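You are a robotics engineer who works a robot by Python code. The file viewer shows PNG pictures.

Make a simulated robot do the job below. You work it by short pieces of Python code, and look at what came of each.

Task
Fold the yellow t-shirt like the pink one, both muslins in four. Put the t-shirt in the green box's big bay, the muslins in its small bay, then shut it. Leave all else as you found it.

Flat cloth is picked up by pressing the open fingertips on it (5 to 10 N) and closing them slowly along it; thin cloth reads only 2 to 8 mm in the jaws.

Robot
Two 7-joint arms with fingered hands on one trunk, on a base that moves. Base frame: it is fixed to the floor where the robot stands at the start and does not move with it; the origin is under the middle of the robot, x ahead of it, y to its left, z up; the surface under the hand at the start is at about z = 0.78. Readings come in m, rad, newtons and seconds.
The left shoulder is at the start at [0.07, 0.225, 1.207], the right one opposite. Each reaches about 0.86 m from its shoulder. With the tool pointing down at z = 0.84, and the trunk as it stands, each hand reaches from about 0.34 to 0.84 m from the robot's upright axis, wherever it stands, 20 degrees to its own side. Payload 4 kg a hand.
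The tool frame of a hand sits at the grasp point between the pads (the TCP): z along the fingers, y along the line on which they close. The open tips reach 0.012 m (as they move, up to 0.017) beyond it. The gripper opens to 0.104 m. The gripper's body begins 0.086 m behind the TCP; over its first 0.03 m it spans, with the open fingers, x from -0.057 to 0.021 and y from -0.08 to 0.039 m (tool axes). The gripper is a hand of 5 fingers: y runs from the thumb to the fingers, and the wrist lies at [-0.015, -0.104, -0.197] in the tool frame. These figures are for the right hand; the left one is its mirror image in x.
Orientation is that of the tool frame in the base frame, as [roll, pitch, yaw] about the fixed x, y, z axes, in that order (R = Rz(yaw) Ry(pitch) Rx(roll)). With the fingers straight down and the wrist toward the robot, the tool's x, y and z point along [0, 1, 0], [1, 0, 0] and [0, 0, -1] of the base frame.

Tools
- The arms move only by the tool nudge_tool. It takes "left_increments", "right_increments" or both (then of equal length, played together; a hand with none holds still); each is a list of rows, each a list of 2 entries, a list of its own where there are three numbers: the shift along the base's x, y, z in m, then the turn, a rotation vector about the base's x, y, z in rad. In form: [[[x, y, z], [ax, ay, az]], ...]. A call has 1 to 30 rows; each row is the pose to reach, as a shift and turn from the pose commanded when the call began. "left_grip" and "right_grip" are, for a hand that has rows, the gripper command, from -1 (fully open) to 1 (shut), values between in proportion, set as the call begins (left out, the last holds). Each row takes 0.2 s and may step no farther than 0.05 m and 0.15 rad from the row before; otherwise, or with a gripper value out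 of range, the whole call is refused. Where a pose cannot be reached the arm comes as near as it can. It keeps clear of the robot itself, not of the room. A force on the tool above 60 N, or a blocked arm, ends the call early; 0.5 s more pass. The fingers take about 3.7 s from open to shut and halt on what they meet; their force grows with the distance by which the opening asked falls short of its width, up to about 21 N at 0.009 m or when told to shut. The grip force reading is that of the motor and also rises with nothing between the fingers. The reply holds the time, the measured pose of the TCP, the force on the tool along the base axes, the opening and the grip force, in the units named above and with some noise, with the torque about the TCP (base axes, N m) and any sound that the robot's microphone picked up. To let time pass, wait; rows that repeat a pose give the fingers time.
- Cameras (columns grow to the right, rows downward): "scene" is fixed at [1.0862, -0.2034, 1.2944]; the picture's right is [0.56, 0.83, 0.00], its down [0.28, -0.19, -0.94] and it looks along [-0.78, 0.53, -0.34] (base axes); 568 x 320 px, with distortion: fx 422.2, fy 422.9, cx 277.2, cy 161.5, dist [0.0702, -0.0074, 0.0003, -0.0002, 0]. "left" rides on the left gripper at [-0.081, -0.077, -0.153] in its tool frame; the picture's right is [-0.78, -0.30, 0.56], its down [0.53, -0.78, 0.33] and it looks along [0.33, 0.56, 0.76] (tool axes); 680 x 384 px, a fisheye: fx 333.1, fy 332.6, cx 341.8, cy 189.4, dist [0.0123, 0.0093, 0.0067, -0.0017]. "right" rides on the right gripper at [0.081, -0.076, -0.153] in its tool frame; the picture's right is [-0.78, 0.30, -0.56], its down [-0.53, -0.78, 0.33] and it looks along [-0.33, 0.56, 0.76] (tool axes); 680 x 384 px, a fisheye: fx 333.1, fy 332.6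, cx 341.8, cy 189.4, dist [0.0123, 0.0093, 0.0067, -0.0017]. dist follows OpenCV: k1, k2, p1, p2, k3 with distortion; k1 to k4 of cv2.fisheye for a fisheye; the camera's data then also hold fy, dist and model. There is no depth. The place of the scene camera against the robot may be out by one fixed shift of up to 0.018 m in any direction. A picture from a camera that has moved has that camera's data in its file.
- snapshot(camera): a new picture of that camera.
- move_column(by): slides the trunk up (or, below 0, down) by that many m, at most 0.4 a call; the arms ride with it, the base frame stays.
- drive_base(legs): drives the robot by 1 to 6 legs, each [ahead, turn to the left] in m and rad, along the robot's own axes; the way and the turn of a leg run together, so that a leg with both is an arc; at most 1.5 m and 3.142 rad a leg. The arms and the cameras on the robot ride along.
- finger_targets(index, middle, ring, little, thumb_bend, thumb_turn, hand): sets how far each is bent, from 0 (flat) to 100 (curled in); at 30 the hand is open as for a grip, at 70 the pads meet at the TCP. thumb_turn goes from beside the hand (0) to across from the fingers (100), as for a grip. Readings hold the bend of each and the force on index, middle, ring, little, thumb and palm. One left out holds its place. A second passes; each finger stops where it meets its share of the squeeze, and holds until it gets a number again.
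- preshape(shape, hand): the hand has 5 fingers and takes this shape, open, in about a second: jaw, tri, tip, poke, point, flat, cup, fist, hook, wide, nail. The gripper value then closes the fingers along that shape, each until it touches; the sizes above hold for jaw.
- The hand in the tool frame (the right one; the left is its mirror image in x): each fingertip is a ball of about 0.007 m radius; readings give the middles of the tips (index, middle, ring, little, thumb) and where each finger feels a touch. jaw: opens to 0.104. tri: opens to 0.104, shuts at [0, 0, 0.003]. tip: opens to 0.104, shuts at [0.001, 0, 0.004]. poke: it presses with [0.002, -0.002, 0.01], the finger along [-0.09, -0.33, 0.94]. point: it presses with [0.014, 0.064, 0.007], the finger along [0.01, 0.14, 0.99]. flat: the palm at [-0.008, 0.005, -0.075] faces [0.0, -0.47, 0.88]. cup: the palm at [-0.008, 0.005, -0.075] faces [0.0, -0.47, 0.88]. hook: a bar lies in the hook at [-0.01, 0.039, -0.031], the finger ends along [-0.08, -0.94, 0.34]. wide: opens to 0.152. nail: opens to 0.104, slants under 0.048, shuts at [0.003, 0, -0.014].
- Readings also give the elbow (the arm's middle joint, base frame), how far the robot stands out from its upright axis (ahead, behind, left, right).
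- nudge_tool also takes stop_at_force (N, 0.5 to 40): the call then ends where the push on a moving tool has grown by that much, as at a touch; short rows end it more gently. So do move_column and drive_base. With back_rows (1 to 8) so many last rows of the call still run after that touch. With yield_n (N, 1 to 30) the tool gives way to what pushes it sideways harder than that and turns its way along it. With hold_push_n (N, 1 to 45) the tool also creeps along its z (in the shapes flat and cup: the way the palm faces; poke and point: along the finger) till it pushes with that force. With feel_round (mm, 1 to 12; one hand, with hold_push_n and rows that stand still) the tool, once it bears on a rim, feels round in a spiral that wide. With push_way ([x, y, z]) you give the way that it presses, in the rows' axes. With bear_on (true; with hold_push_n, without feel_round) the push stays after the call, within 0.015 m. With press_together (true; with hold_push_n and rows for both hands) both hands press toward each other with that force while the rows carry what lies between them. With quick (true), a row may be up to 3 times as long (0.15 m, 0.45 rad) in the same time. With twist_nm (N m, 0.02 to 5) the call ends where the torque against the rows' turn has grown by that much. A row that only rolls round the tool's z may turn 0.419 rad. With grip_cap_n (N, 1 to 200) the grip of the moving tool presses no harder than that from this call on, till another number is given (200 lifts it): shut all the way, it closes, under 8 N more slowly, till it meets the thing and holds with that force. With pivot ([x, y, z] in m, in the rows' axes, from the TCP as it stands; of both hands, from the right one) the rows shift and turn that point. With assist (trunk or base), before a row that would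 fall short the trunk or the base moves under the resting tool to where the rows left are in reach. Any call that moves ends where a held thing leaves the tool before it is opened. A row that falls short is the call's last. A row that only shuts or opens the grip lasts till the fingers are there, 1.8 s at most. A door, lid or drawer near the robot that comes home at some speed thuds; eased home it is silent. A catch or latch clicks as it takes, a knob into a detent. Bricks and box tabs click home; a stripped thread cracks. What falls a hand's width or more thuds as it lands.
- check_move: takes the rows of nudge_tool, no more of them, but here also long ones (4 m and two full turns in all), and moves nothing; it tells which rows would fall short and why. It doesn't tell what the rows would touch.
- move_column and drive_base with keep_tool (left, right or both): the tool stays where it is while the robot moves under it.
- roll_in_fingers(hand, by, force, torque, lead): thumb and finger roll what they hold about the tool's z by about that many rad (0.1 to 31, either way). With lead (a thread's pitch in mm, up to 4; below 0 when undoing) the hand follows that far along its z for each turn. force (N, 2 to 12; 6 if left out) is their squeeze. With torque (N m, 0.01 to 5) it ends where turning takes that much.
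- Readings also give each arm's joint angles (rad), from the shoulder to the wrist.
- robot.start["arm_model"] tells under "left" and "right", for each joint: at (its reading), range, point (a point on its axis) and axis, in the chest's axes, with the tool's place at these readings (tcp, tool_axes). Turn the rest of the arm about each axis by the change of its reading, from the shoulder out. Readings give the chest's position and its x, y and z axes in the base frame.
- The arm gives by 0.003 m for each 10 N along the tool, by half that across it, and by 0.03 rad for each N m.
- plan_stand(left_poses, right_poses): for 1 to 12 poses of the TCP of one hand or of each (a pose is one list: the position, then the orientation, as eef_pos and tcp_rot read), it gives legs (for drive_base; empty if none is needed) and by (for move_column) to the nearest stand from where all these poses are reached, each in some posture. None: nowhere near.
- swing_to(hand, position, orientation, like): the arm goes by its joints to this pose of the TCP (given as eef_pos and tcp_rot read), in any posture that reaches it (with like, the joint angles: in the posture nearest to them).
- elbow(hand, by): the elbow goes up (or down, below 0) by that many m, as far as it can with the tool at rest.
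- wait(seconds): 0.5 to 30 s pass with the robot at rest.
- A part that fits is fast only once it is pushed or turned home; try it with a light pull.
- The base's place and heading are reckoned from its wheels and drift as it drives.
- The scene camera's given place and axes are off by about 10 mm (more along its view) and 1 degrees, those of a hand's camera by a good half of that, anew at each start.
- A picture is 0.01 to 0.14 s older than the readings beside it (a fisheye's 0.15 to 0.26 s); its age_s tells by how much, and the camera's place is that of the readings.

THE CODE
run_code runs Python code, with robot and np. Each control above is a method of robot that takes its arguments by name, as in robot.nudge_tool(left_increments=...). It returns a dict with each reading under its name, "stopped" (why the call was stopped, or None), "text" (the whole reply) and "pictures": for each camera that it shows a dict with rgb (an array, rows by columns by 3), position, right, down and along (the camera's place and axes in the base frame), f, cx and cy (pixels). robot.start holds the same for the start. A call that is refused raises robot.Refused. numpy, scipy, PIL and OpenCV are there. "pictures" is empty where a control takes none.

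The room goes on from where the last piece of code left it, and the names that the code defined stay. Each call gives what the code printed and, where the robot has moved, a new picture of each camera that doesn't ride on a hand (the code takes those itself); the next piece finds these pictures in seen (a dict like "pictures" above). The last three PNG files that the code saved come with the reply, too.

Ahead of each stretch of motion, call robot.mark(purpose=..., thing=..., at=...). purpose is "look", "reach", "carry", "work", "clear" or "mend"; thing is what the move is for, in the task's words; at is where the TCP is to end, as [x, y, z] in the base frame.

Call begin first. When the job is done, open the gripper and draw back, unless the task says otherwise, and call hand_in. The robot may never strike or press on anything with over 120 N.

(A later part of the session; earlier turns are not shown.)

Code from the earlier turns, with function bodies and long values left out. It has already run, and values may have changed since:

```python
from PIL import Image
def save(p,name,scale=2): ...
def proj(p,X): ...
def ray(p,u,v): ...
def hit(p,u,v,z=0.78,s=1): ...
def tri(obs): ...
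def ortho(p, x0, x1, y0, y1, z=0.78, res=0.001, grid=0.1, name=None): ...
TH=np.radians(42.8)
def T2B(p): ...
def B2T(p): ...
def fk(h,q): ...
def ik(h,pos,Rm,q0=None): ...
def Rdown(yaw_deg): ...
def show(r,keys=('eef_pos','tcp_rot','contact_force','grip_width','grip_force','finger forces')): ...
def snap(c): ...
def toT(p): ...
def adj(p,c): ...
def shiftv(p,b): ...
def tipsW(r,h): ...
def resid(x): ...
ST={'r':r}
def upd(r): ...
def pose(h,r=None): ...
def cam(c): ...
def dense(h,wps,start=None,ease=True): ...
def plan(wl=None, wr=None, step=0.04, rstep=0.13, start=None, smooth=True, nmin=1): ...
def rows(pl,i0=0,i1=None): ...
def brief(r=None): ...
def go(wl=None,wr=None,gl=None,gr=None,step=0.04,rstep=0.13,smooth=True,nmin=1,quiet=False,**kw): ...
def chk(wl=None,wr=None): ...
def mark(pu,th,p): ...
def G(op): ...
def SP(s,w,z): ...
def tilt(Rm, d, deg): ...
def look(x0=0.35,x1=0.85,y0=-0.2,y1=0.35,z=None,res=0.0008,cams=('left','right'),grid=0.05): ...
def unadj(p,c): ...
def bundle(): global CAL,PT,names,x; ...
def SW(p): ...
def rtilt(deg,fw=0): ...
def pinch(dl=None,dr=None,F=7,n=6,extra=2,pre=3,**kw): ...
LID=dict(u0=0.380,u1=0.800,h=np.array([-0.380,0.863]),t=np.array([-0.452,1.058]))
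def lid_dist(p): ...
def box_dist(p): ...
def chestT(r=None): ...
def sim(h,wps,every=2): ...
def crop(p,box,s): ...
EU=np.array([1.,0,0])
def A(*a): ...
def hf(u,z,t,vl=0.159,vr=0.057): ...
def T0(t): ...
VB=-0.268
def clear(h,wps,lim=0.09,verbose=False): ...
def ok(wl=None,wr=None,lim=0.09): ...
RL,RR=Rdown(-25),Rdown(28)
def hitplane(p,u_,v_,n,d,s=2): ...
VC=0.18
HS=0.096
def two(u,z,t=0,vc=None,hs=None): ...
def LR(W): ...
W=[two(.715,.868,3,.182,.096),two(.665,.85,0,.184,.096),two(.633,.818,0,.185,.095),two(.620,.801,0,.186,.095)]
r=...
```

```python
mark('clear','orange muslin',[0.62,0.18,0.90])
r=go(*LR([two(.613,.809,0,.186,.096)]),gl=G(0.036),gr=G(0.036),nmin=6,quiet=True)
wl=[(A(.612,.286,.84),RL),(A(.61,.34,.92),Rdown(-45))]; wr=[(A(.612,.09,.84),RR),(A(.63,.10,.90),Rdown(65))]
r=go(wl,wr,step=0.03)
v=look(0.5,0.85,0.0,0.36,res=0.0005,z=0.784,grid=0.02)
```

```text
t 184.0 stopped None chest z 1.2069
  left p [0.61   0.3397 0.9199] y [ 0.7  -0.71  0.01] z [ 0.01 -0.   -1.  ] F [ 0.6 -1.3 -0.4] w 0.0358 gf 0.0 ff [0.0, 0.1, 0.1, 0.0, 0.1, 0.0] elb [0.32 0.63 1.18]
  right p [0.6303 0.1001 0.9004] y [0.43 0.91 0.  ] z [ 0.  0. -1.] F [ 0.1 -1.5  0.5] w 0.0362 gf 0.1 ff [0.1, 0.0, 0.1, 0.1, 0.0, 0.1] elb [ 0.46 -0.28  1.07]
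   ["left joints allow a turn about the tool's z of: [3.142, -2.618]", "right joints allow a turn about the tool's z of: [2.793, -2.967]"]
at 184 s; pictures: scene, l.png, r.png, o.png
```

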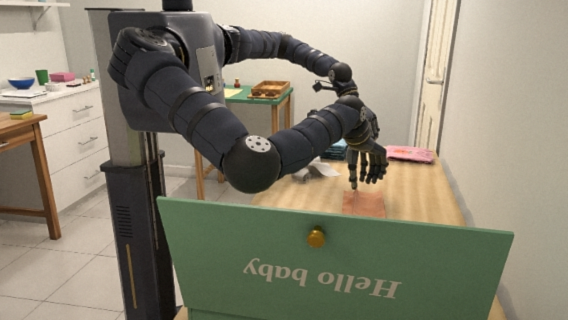

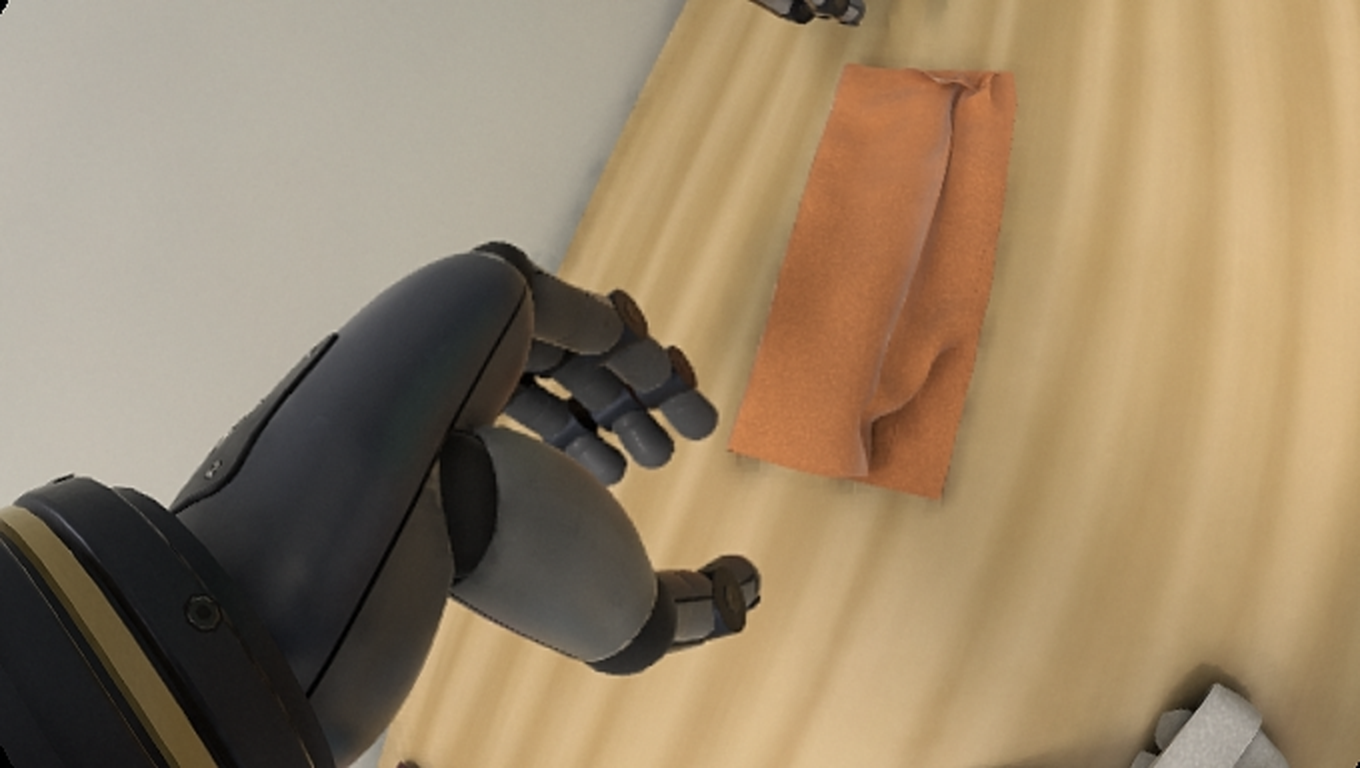

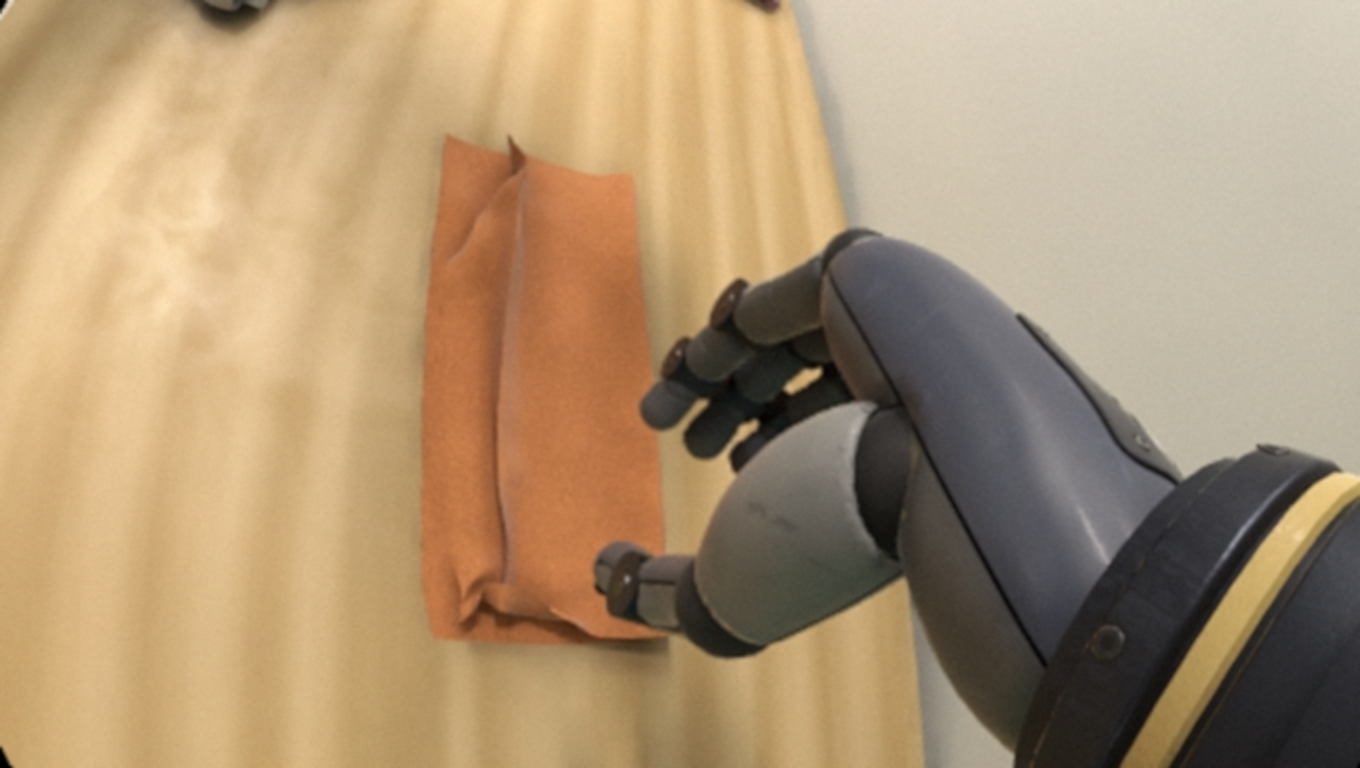

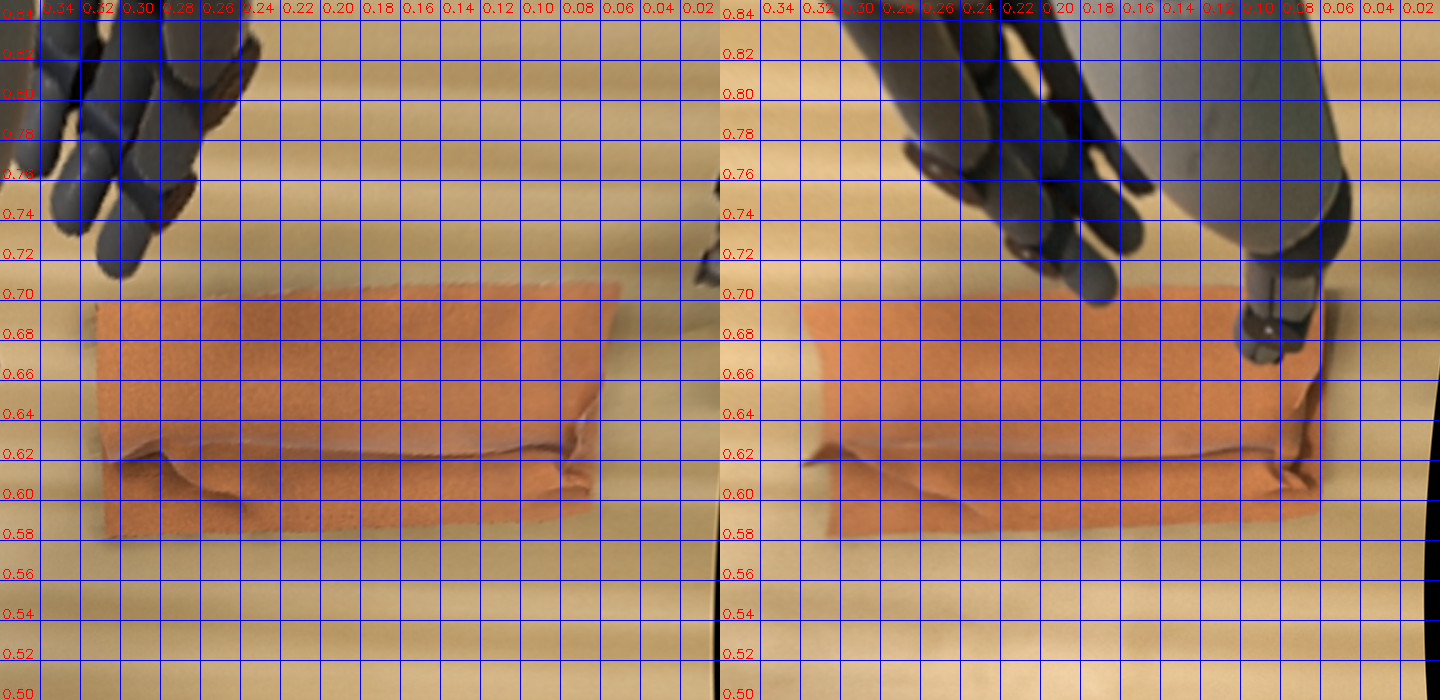

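```python
RRm=Rdown(93); pM=A(.644,.187,0)
mark('reach','orange muslin, middle of the strip',pM+[0,0,.795])
wr=[(pM+[0,-.02,.85],Rdown(88)),(pM+[0,0,.815],RRm),(pM+[0,0,.796],RRm)]
wl=[(A(.60,.37,.94),Rdown(-60))]*3
if ok(wl,wr):
    r=go(wl,wr,gr=G(0.038),step=0.022,quiet=True)
    mark('work','orange muslin, fold in four',[0.64,0.17,0.96])
    r=pinch(None,A(0,0,0),pre=4,n=7,F=7)
    r=go(None,[(pM+[0,0,.85],RRm),(pM+[0,-0.01,.95],Rdown(80))],step=0.02)
    v=look(0.5,0.85,0.0,0.36,res=0.0005,z=0.784,grid=0.02)
    Image.fromarray(crop(cam_s:=robot.snapshot(camera='scene')['pictures']['scene'],(300,120,430,225),8)).save('o.png')
```

```text
reach ok
clearance lid 0.166 box 0.166 elbow end [ 0.48 -0.16  1.03]
t 190.8 stopped None chest z 1.2069
  left p [0.5994 0.3703 0.9405] y [ 0.5  -0.86 -0.  ] z [ 0.  0. -1.] F [-0.8 -0.5  0.1] w 0.0358 gf 0.1 ff [0.0, 0.1, 0.0, 0.1, 0.0, 0.1] elb [0.3  0.64 1.19]
  right p [0.6442 0.1873 0.7935] y [-0.05  1.   -0.  ] z [ 0.01 -0.   -1.  ] F [-0.8 -1.3  6.6] w 0.0 gf 20.8 ff [0.0, 0.0, 0.0, 0.0, 0.1, 0.1] elb [ 0.48 -0.16  1.03]
   ["right joints allow a turn about the tool's z of: [2.269, -0.873]"]
t 192.9 stopped None chest z 1.2068
  left p [0.5996 0.3704 0.9401] y [ 0.5  -0.86 -0.  ] z [ 0.  0. -1.] F [-0.5 -0.4  1.1] w 0.0358 gf 0.1 ff [0.0, 0.1, 0.0, 0.0, 0.1, 0.0] elb [0.3  0.63 1.19]
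  right p [0.6435 0.176  0.9471] y [ 0.17  0.99 -0.  ] z [-0.01 -0.   -1.  ] F [-1.6 -0.1 -0.7] w 0.0 gf 21.2 ff [0.0, 0.0, 0.0, 0.0, 0.0, 0.1] elb [ 0.5  -0.2   1.09]
   ["right joints allow a turn about the tool's z of: [2.967, -1.745]"]
at 194 s; pictures: scene, l.png, r.png, o.png
```

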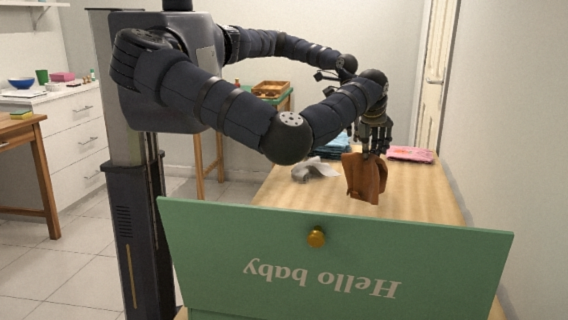

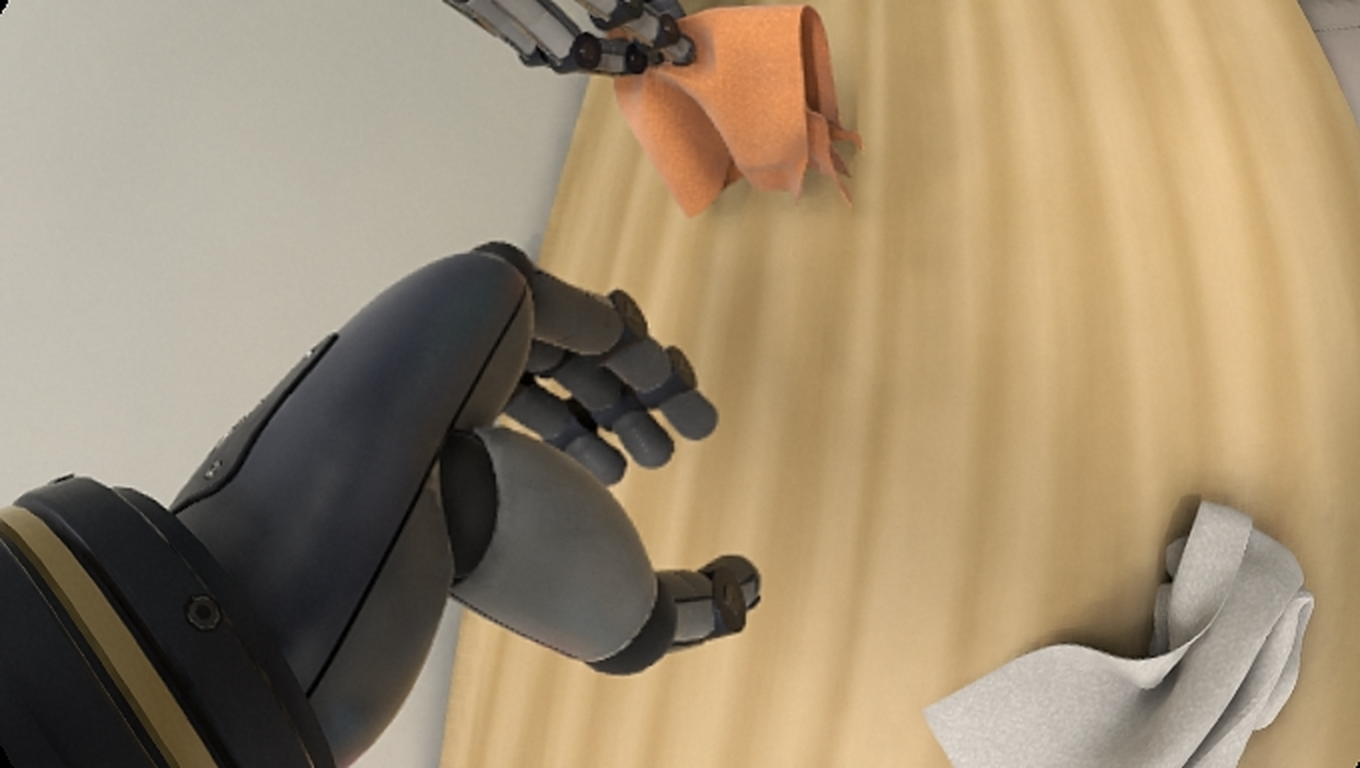

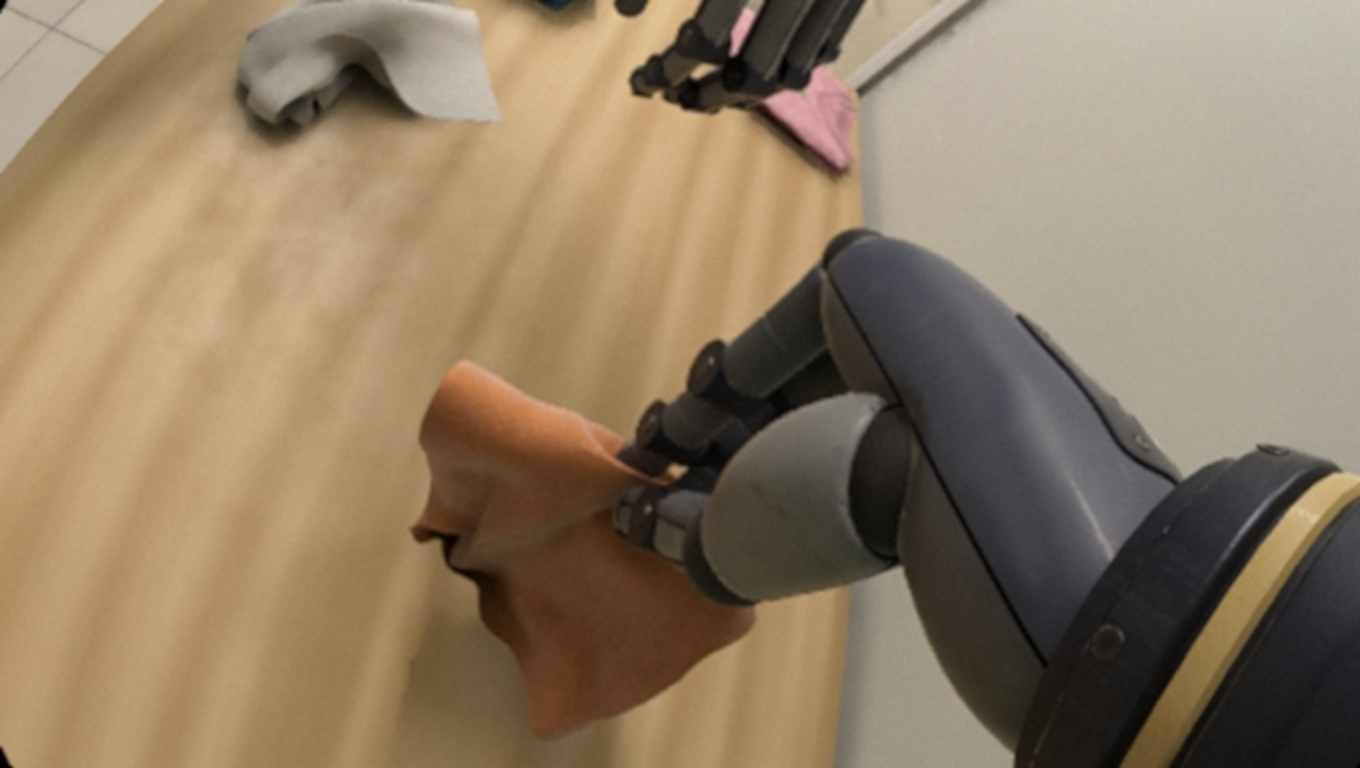

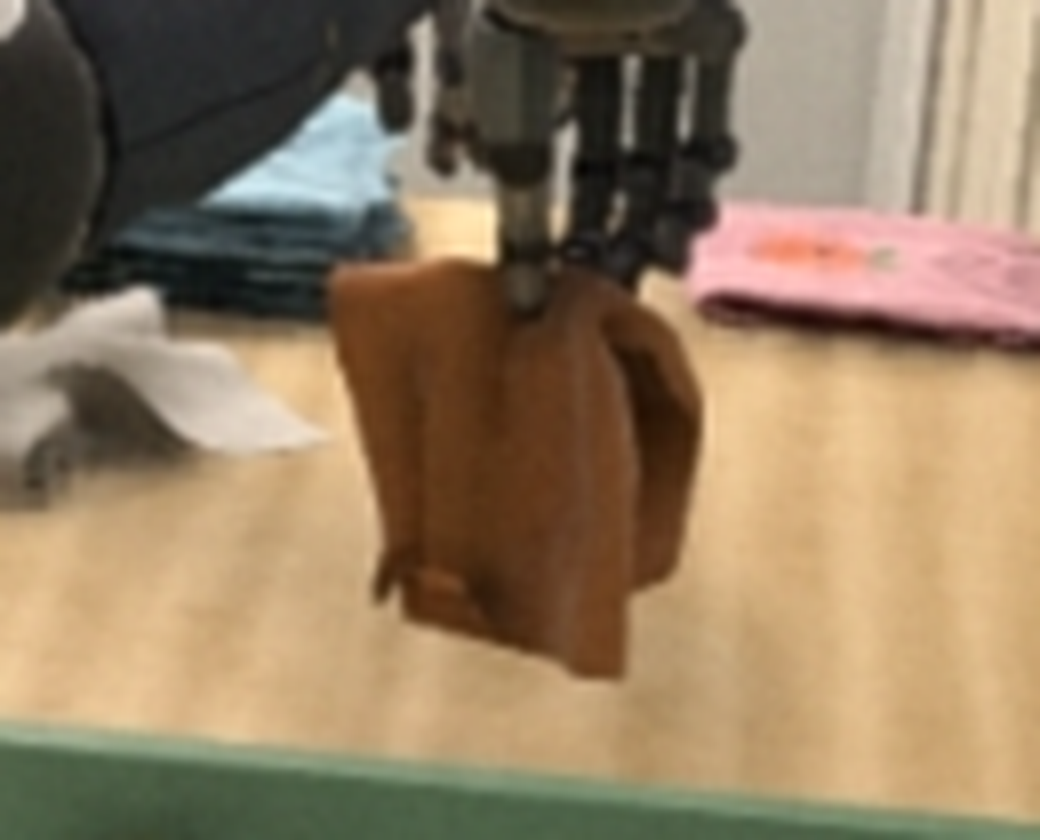

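```python
import inspect
print(brief(ST['r']) if True else '')
```

```text
t 192.9 stopped None chest z 1.2068
  left p [0.5996 0.3704 0.9401] y [ 0.5  -0.86 -0.  ] z [ 0.  0. -1.] F [-0.5 -0.4  1.1] w 0.0358 gf 0.1 ff [0.0, 0.1, 0.0, 0.0, 0.1, 0.0] elb [0.3  0.63 1.19]
  right p [0.6435 0.176  0.9471] y [ 0.17  0.99 -0.  ] z [-0.01 -0.   -1.  ] F [-1.6 -0.1 -0.7] w 0.0 gf 21.2 ff [0.0, 0.0, 0.0, 0.0, 0.0, 0.1] elb [ 0.5  -0.2   1.09]
   ["right joints allow a turn about the tool's z of: [2.967, -1.745]"]
None
at 194 s; pictures: none, as the robot has not moved
```

```python
ps={c:cam(c) for c in ['scene','left','right']}
save(ps['scene'],'s.png'); save(ps['left'],'l.png'); save(ps['right'],'r.png')
print(ST['r']['text'])
print(LID)
```

```text
Traceback (most recent call last):
  File "code72", line 1, in <module>
    ps={c:cam(c) for c in ['scene','left','right']}
          ~~~^^^
  File "code9", line 9, in cam
    def cam(c): return adj(toT(snap(c)),CAL[c])
                                        ~~~^^^
KeyError: 'scene'
at 194 s; pictures: none, as the robot has not moved
```

```python
ps={c:cam(c) for c in ['left','right']}
ps['scene']=toT(snap('scene'))
Image.fromarray(ps['scene']['rgb']).resize((1136,640),Image.LANCZOS).save('s.png'); save(ps['left'],'l.png'); save(ps['right'],'r.png')
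print(ST['r']['text'])
print(LID)
print(ps['scene']['position'], ps['scene']['along'])
```

```text
t: 192.9
left_eef_pos: [0.1883, 0.6792, 0.9401]
left_tcp_rot: [-3.14, -0.002, 1.274]
left_contact_force: [-0.1, -0.7, 1.1]
left_wrist_torque: [0.23, 0.18, 0.01]
left_grip_width: 0.0358
left_grip_force: 0.1
left_shape: jaw
left_bend: [56.0, 56.0, 56.0, 57.0, 57.0, 100.0]
left_finger forces: [0.0, 0.1, 0.0, 0.0, 0.1, 0.0]
left_fingertips: [[-0.006, 0.0252, 0.0037], [0.0105, 0.0255, 0.0038], [0.0273, 0.0261, 0.0], [0.0434, 0.0258, -0.0118], [0.0006, -0.0252, 0.003]]
left_joint angles: [1.401, 1.312, -1.595, 1.944, 1.782, -0.833, -0.55]
left_elbow: [-0.209, 0.671, 1.189]
right_eef_pos: [0.3526, 0.5664, 0.9471]
right_tcp_rot: [-3.14, -0.007, -2.567]
right_contact_force: [-1.1, -1.2, -0.7]
right_wrist_torque: [0.35, -0.1, -0.2]
right_grip_width: 0.0
right_grip_force: 21.2
right_shape: jaw
right_bend: [69.0, 72.0, 72.0, 72.0, 70.0, 100.0]
right_finger forces: [0.0, 0.0, 0.0, 0.0, 0.0, 0.1]
right_fingertips: [[0.0076, 0.0053, 0.005], [-0.0107, 0.0011, 0.0029], [-0.0264, -0.0006, -0.0006], [-0.0429, 0.0012, -0.0119], [0.0008, -0.008, 0.003]]
right_joint angles: [1.185, 0.281, -1.236, 1.541, 1.347, -1.141, -0.255]
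right_elbow: [0.506, 0.193, 1.091]
right joints allow a turn about the tool's z of: [2.967, -1.745]
trunk travel left (down, up): [-0.703, 0.237]
robot x, y, heading: [0.0304, 0.1577, 0.747]
stands out: [0.58, 0.27, 0.61, 0.37]
chest position: [0.0314, 0.1595, 1.2068]
chest axes: [[0.7329, 0.6804, -0.0001], [-0.6804, 0.7329, -0.0001], [0.0, 0.0001, 1.0]]
{'u0': 0.38, 'u1': 0.8, 'h': array([-0.38 ,  0.863]), 't': array([-0.452,  1.058])}
[ 0.6587 -0.8873  1.2944] [-0.2131  0.9154 -0.3416]
at 194 s; pictures: s.png, l.png, r.png
```

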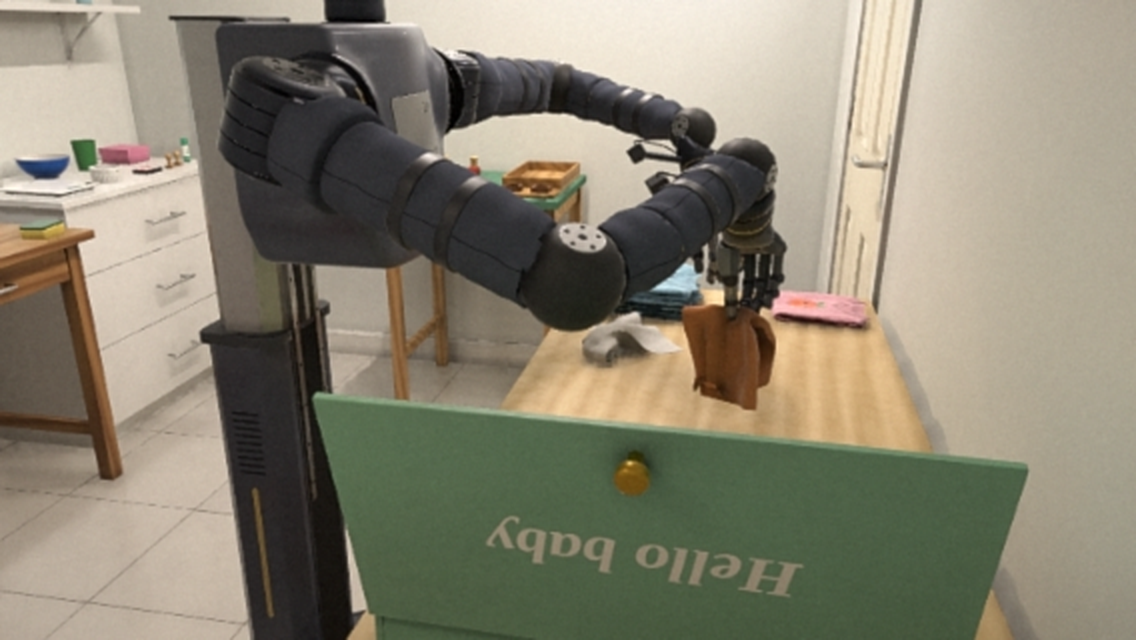

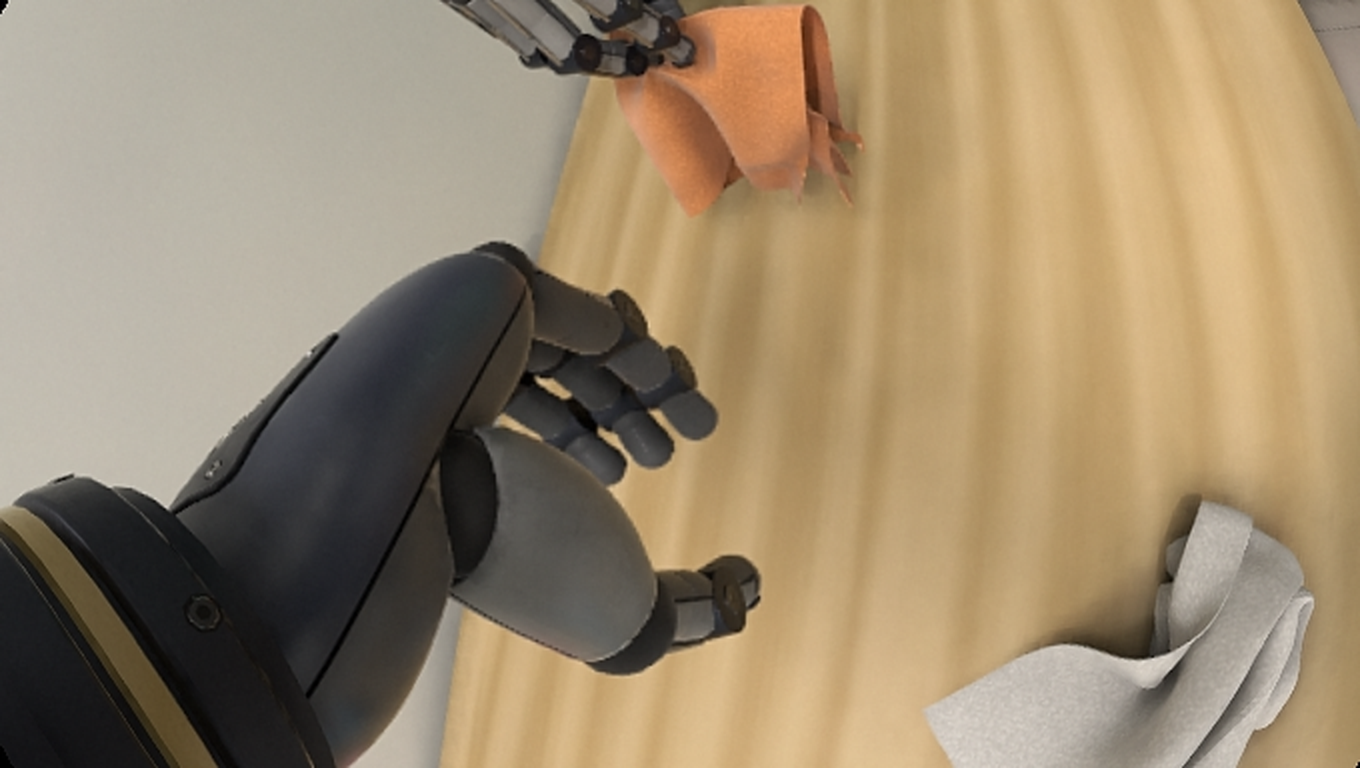

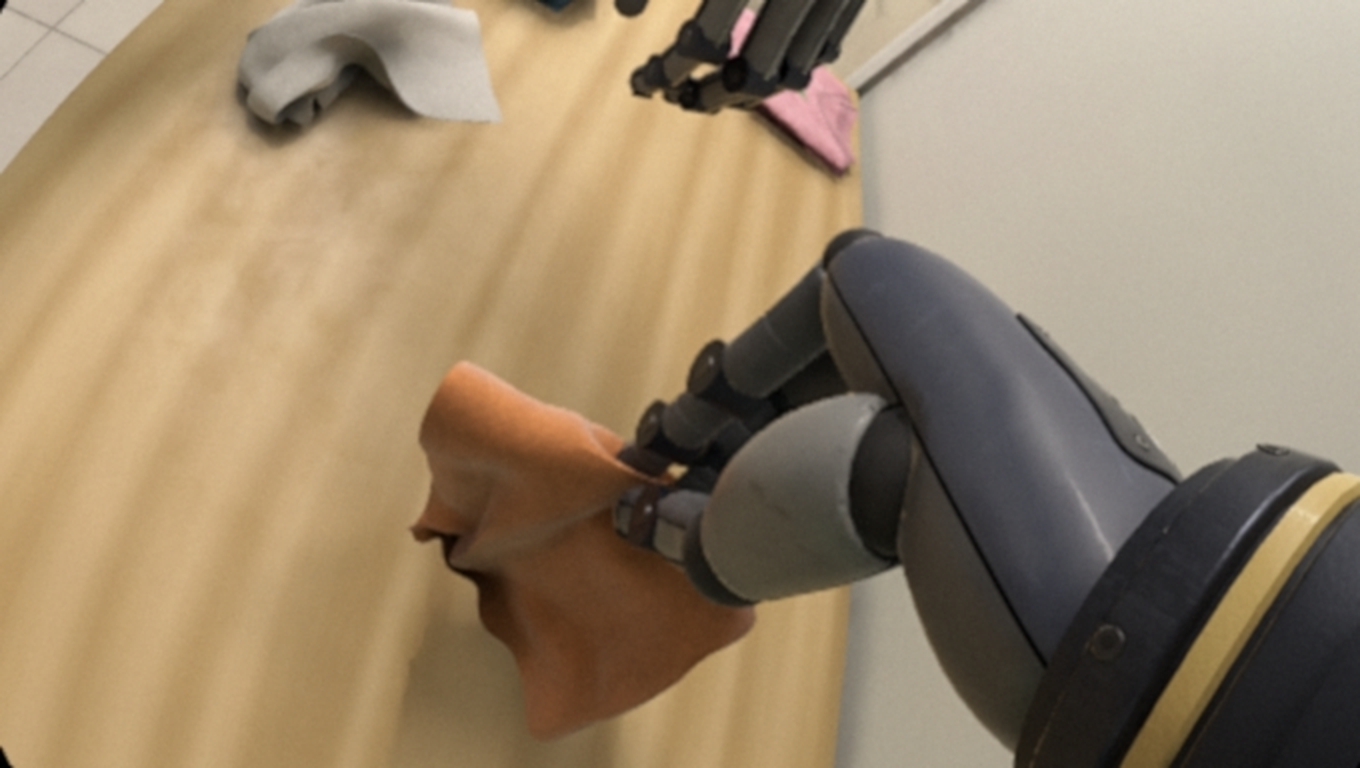

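```python
W1=[(A(0.76,0.03,0.99),tilt(Rdown(42),-EU,12)),(A(0.83,-0.16,0.99),tilt(Rdown(10),-EU,25)),(A(0.835,VB,0.95),T0(30))]
W2=[(A(0.78,VB,0.905),T0(28)),(A(0.71,VB,0.87),T0(22)),(A(0.66,VB,0.825),T0(12))]
sim('right',W1+W2,every=2)
print(ok(None,W1+W2))
```

```text
0 tcp [0.644 0.176 0.947] elb [ 0.5  -0.2   1.09] wr [0.64 0.07 1.14] lid 0.246 box 0.230 err 0.000
2 tcp [0.689 0.131 0.969] elb [ 0.5  -0.24  1.1 ] wr [0.65 0.03 1.16] lid 0.216 box 0.239 err 0.000
4 tcp [0.73  0.08  0.985] elb [ 0.48 -0.27  1.1 ] wr [ 0.65 -0.02  1.17] lid 0.188 box 0.243 err 0.000
6 tcp [0.764 0.022 0.99 ] elb [ 0.47 -0.3   1.1 ] wr [ 0.65 -0.06  1.17] lid 0.160 box 0.240 err 0.000
8 tcp [ 0.797 -0.045  0.99 ] elb [ 0.44 -0.33  1.09] wr [ 0.66 -0.11  1.15] lid 0.130 box 0.232 err 0.000
10 tcp [ 0.823 -0.119  0.99 ] elb [ 0.42 -0.35  1.09] wr [ 0.66 -0.17  1.14] lid 0.105 box 0.225 err 0.000
12 tcp [ 0.832 -0.196  0.985] elb [ 0.38 -0.38  1.08] wr [ 0.65 -0.22  1.12] lid 0.080 box 0.221 err 0.000
14 tcp [ 0.835 -0.267  0.954] elb [ 0.35 -0.39  1.07] wr [ 0.65 -0.28  1.07] lid 0.068 box 0.211 err 0.000
16 tcp [ 0.784 -0.268  0.907] elb [ 0.31 -0.4   1.06] wr [ 0.6  -0.28  1.03] lid 0.066 box 0.170 err 0.000
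18 tcp [ 0.716 -0.268  0.874] elb [ 0.27 -0.42  1.07] wr [ 0.54 -0.28  1.02] lid 0.071 box 0.154 err 0.000
20 tcp [ 0.66  -0.268  0.825] elb [ 0.26 -0.43  1.09] wr [ 0.52 -0.28  1.  ] lid 0.076 box 0.134 err 0.000
reach ok
clearance lid 0.066 box 0.134 elbow end [ 0.26 -0.43  1.09]
False
at 194 s; pictures: scene
```

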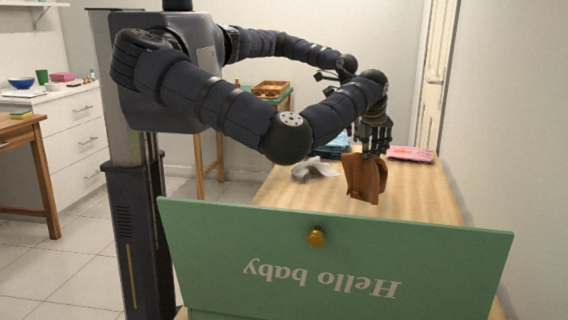

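```python
mark('carry','orange muslin',A(0.66,VB,0.825))
r=upd(robot.elbow(hand='right',by=0.15)); brief(r)
sim('right',W1+W2,every=2)
print(ok(None,W1+W2))
```

```text
t 195.6 stopped None chest z 1.208
  left p [0.5998 0.3705 0.94  ] y [ 0.5  -0.86 -0.  ] z [ 0.  0. -1.] F [ 0.2 -1.   1.1] w 0.0358 gf 0.1 ff [0.1, 0.0, 0.0, 0.1, 0.0, 0.1] elb [0.3  0.63 1.19]
  right p [0.6437 0.1767 0.9465] y [ 0.17  0.99 -0.  ] z [-0.01 -0.   -1.  ] F [-1.4 -1.3 -1.2] w 0.0 gf 20.7 ff [0.0, 0.0, 0.0, 0.0, 0.1, 0.0] elb [ 0.52 -0.2   1.24]
0 tcp [0.644 0.177 0.946] elb [ 0.52 -0.2   1.24] wr [0.64 0.07 1.14] lid 0.310 box 0.343 err 0.000
2 tcp [0.689 0.132 0.968] elb [ 0.51 -0.23  1.27] wr [0.65 0.03 1.16] lid 0.307 box 0.350 err 0.000
4 tcp [0.73  0.08  0.985] elb [ 0.5  -0.26  1.29] wr [ 0.65 -0.02  1.17] lid 0.302 box 0.342 err 0.000
6 tcp [0.764 0.022 0.99 ] elb [ 0.48 -0.29  1.28] wr [ 0.65 -0.06  1.17] lid 0.269 box 0.322 err 0.000
8 tcp [ 0.797 -0.045  0.99 ] elb [ 0.46 -0.33  1.25] wr [ 0.66 -0.11  1.15] lid 0.225 box 0.294 err 0.000
10 tcp [ 0.823 -0.119  0.99 ] elb [ 0.44 -0.36  1.22] wr [ 0.66 -0.17  1.14] lid 0.186 box 0.274 err 0.000
12 tcp [ 0.832 -0.196  0.985] elb [ 0.4  -0.39  1.2 ] wr [ 0.65 -0.22  1.12] lid 0.156 box 0.255 err 0.000
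14 tcp [ 0.835 -0.267  0.954] elb [ 0.38 -0.41  1.17] wr [ 0.65 -0.28  1.07] lid 0.118 box 0.212 err 0.000
16 tcp [ 0.784 -0.268  0.907] elb [ 0.35 -0.42  1.15] wr [ 0.6  -0.28  1.03] lid 0.094 box 0.170 err 0.000
18 tcp [ 0.716 -0.268  0.874] elb [ 0.31 -0.44  1.16] wr [ 0.54 -0.28  1.02] lid 0.085 box 0.154 err 0.000
20 tcp [ 0.66  -0.268  0.825] elb [ 0.31 -0.44  1.16] wr [ 0.52 -0.28  1.  ] lid 0.081 box 0.134 err 0.000
reach ok
clearance lid 0.081 box 0.134 elbow end [ 0.31 -0.44  1.16]
False
at 196 s; pictures: scene
```

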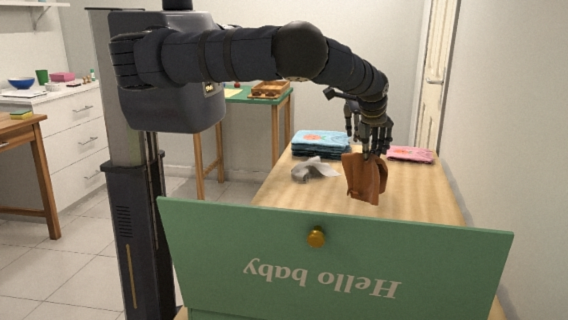

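```python
W1=[(A(0.76,0.03,0.99),tilt(Rdown(42),-EU,8)),(A(0.83,-0.16,0.995),tilt(Rdown(10),-EU,17)),(A(0.838,VB,0.965),T0(22))]
W2=[(A(0.78,VB,0.912),T0(22)),(A(0.71,VB,0.872),T0(18)),(A(0.66,VB,0.825),T0(10))]
print(ok(None,W1+W2))
if ok(None,W1):
    r=go(None,W1,step=0.035)
    ps=look(0.55,0.9,-0.42,-0.1,z=0.79,cams=('right','left'))
```

```text
reach ok
clearance lid 0.088 box 0.139 elbow end [ 0.32 -0.44  1.17]
False
reach ok
clearance lid 0.153 box 0.247 elbow end [ 0.4  -0.4   1.21]
t 199.7 stopped None chest z 1.2085
  left p [0.5997 0.3706 0.9398] y [ 0.5  -0.86 -0.  ] z [ 0.  0. -1.] F [-0.3 -0.7  1.3] w 0.0358 gf 0.0 ff [0.0, 0.0, 0.0, 0.0, 0.0, 0.0] elb [0.3  0.63 1.19]
  right p [ 0.8385 -0.2687  0.9647] y [0.93 0.   0.38] z [ 0.38  0.   -0.93] F [-0.1 -0.5 -1. ] w 0.0 gf 21.5 ff [0.0, 0.0, 0.1, 0.1, 0.0, 0.0] elb [ 0.4  -0.39  1.22]
   ["right joints allow a turn about the tool's z of: [2.443, -0.349]"]
at 200 s; pictures: scene, r.png, l.png, o.png
```

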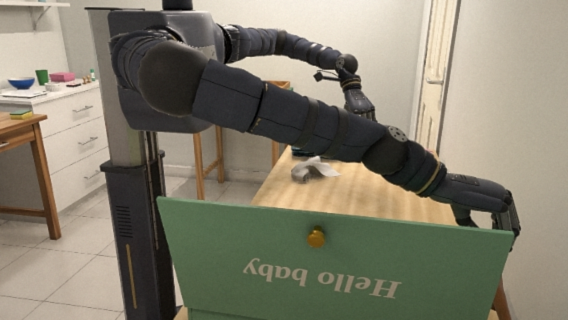

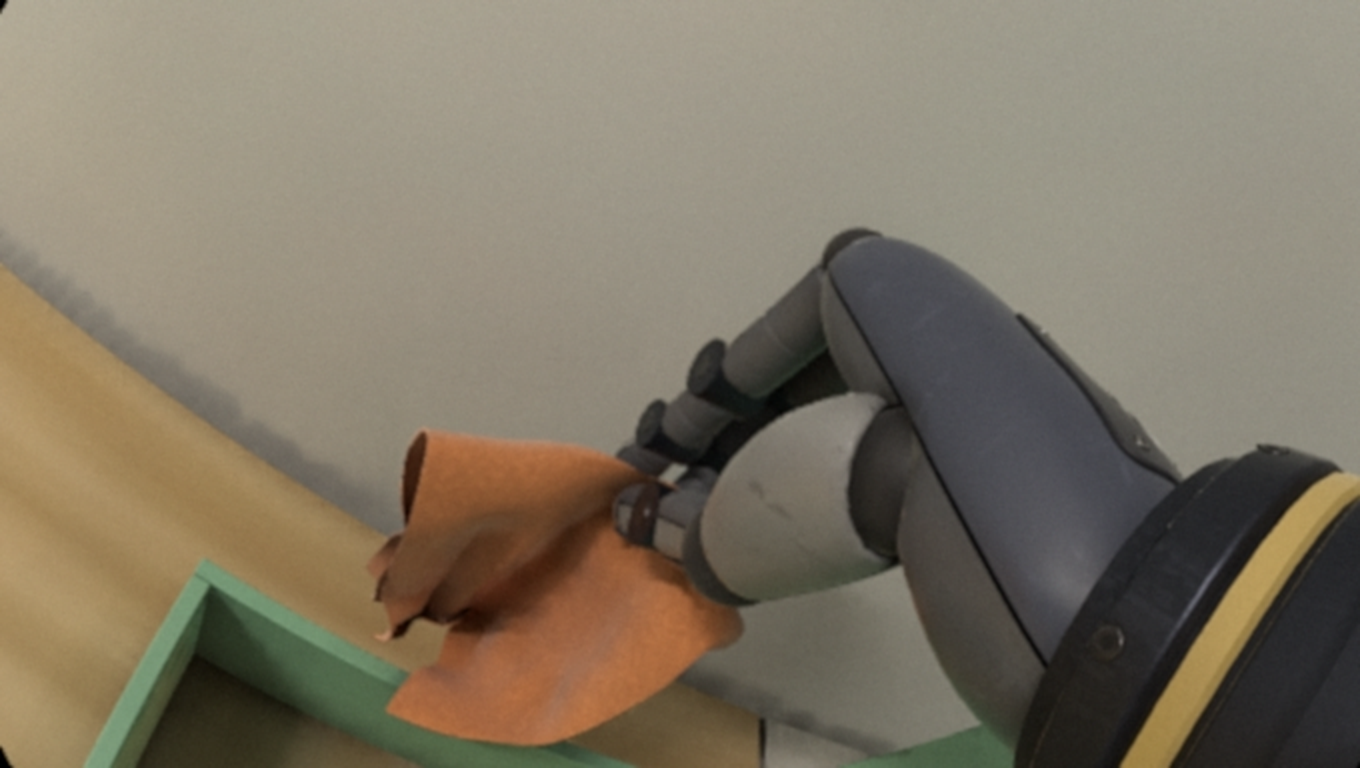

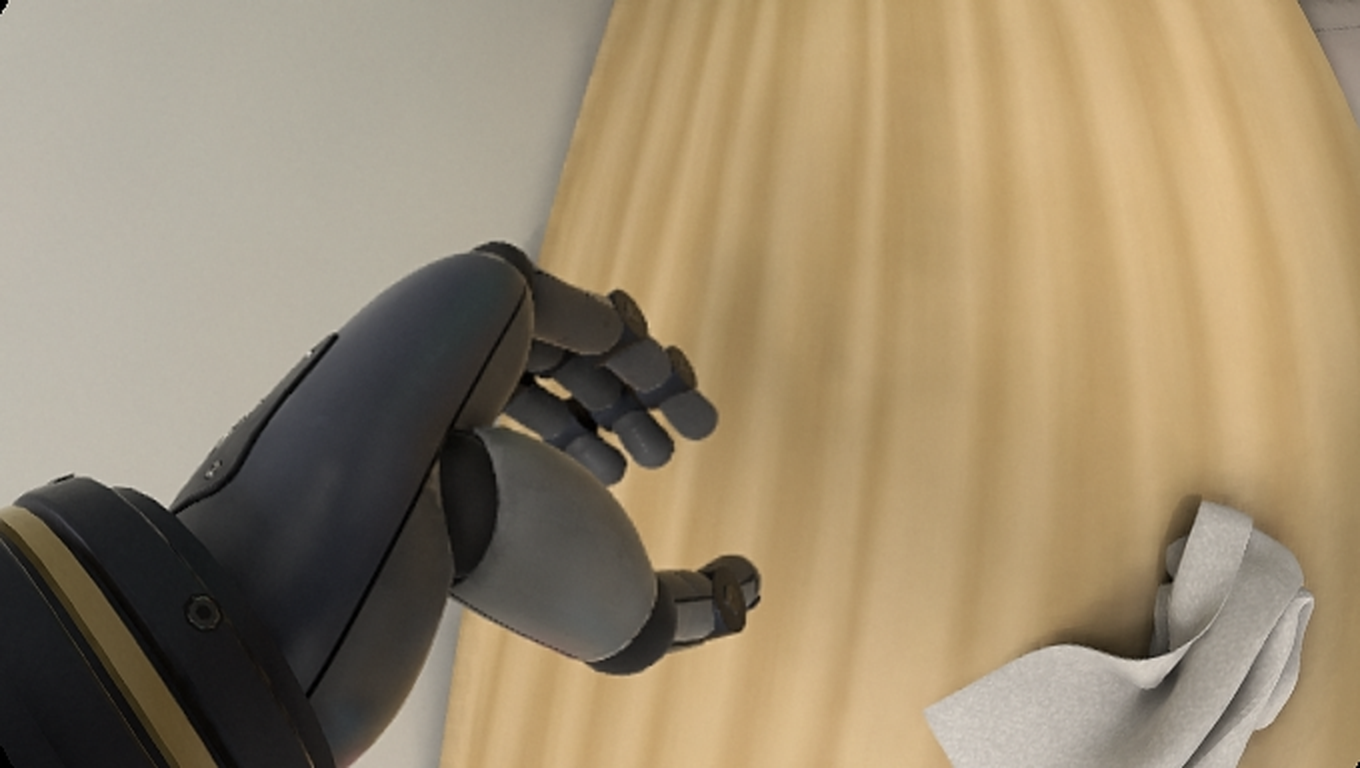

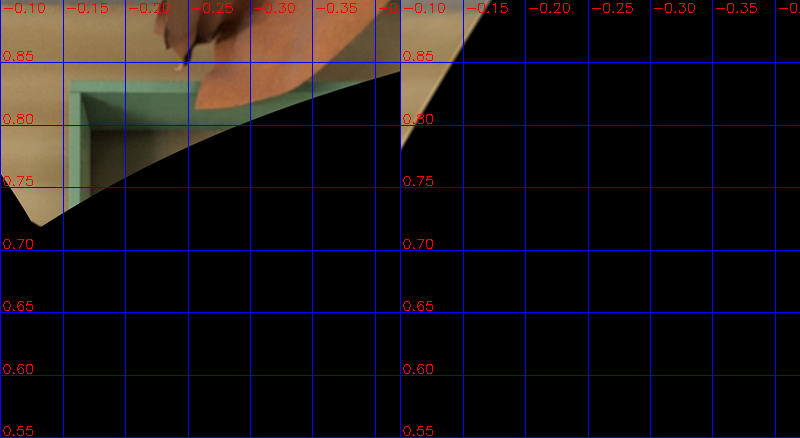

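```python
p,Rm=pose('right')
for px in [(388,712),(530,743),(380,637),(425,433)]:
    for z in (0.93,0.91,0.89,0.875,0.862,0.85):
        q=hit(ps['right'],px[0],px[1],z,2); print(px,z,np.round(q,3),'dist %.3f'%np.linalg.norm(q-p))
for px in [(205,562),(207,584),(400,672),(370,672)]:
    print(px,np.round(hit(ps['right'],px[0],px[1],0.862,2),3))
```

```text
(388, 712) 0.93 [ 0.761 -0.226  0.93 ] dist 0.094
(388, 712) 0.91 [ 0.769 -0.231  0.91 ] dist 0.096
(388, 712) 0.89 [ 0.776 -0.235  0.89 ] dist 0.103
(388, 712) 0.875 [ 0.782 -0.238  0.875] dist 0.110
(388, 712) 0.862 [ 0.787 -0.241  0.862] dist 0.118
(388, 712) 0.85 [ 0.791 -0.244  0.85 ] dist 0.127
(530, 743) 0.93 [ 0.769 -0.262  0.93 ] dist 0.078
(530, 743) 0.91 [ 0.777 -0.271  0.91 ] dist 0.082
(530, 743) 0.89 [ 0.785 -0.281  0.89 ] dist 0.093
(530, 743) 0.875 [ 0.791 -0.287  0.875] dist 0.103
(530, 743) 0.862 [ 0.797 -0.293  0.862] dist 0.114
(530, 743) 0.85 [ 0.802 -0.299  0.85 ] dist 0.124
(380, 637) 0.93 [ 0.778 -0.219  0.93 ] dist 0.086
(380, 637) 0.91 [ 0.788 -0.222  0.91 ] dist 0.088
(380, 637) 0.89 [ 0.797 -0.225  0.89 ] dist 0.096
(380, 637) 0.875 [ 0.804 -0.228  0.875] dist 0.104
(380, 637) 0.862 [ 0.811 -0.23   0.862] dist 0.113
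(380, 637) 0.85 [ 0.816 -0.232  0.85 ] dist 0.122
(425, 433) 0.93 [ 0.842 -0.207  0.93 ] dist 0.071
(425, 433) 0.91 [ 0.861 -0.209  0.91 ] dist 0.084
(425, 433) 0.89 [ 0.879 -0.211  0.89 ] dist 0.103
(425, 433) 0.875 [ 0.893 -0.212  0.875] dist 0.119
(425, 433) 0.862 [ 0.905 -0.213  0.862] dist 0.134
(425, 433) 0.85 [ 0.916 -0.214  0.85 ] dist 0.149
(205, 562) [ 0.802 -0.166  0.862]
(207, 584) [ 0.796 -0.171  0.862]
(400, 672) [ 0.802 -0.241  0.862]
(370, 672) [ 0.797 -0.231  0.862]
at 200 s; pictures: none, as the robot has not moved
```

```python
Wb=[(A(0.866,VB-0.003,0.972),T0(30)),(A(0.864,VB-0.003,0.928),T0(30))]
if ok(None,Wb):
    r=go(None,Wb,step=0.025)
    ps=look(0.55,0.9,-0.42,-0.1,z=0.79,cams=('right',))
    W2=[(A(0.80,VB-0.003,0.91),T0(24)),(A(0.72,VB-0.003,0.878),T0(18)),(A(0.66,VB-0.003,0.825),T0(10))]
    sim('right',W2,every=1)
```

```text
reach ok
clearance lid 0.117 box 0.185 elbow end [ 0.4  -0.39  1.16]
t 201.5 stopped None chest z 1.2085
  left p [0.5996 0.3706 0.9401] y [ 0.5  -0.86 -0.  ] z [ 0.  0. -1.] F [-0.8 -0.3  1. ] w 0.0358 gf 0.1 ff [0.0, 0.1, 0.1, 0.0, 0.0, 0.0] elb [0.3  0.63 1.19]
  right p [ 0.8634 -0.271   0.9285] y [ 0.87 -0.    0.5 ] z [ 0.5  -0.   -0.87] F [ 0.6  0.3 -1.4] w 0.0 gf 20.7 ff [0.0, 0.1, 0.0, 0.0, 0.0, 0.0] elb [ 0.4  -0.39  1.16]
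   ["right joints allow a turn about the tool's z of: [2.443, -1.571]"]
0 tcp [ 0.863 -0.271  0.928] elb [ 0.4  -0.39  1.16] wr [ 0.67 -0.28  1.05] lid 0.118 box 0.186 err 0.000
1 tcp [ 0.826 -0.271  0.918] elb [ 0.38 -0.4   1.17] wr [ 0.64 -0.29  1.05] lid 0.113 box 0.186 err 0.000
2 tcp [ 0.789 -0.271  0.906] elb [ 0.36 -0.42  1.17] wr [ 0.62 -0.29  1.05] lid 0.109 box 0.185 err 0.000
3 tcp [ 0.752 -0.271  0.893] elb [ 0.34 -0.43  1.18] wr [ 0.59 -0.29  1.04] lid 0.104 box 0.179 err 0.000
4 tcp [ 0.718 -0.271  0.877] elb [ 0.33 -0.43  1.18] wr [ 0.56 -0.29  1.03] lid 0.098 box 0.171 err 0.000
5 tcp [ 0.687 -0.271  0.854] elb [ 0.32 -0.44  1.18] wr [ 0.54 -0.29  1.02] lid 0.093 box 0.158 err 0.000
6 tcp [ 0.66  -0.271  0.825] elb [ 0.31 -0.44  1.17] wr [ 0.52 -0.29  1.  ] lid 0.087 box 0.139 err 0.000
at 202 s; pictures: scene, r.png, o.png
```

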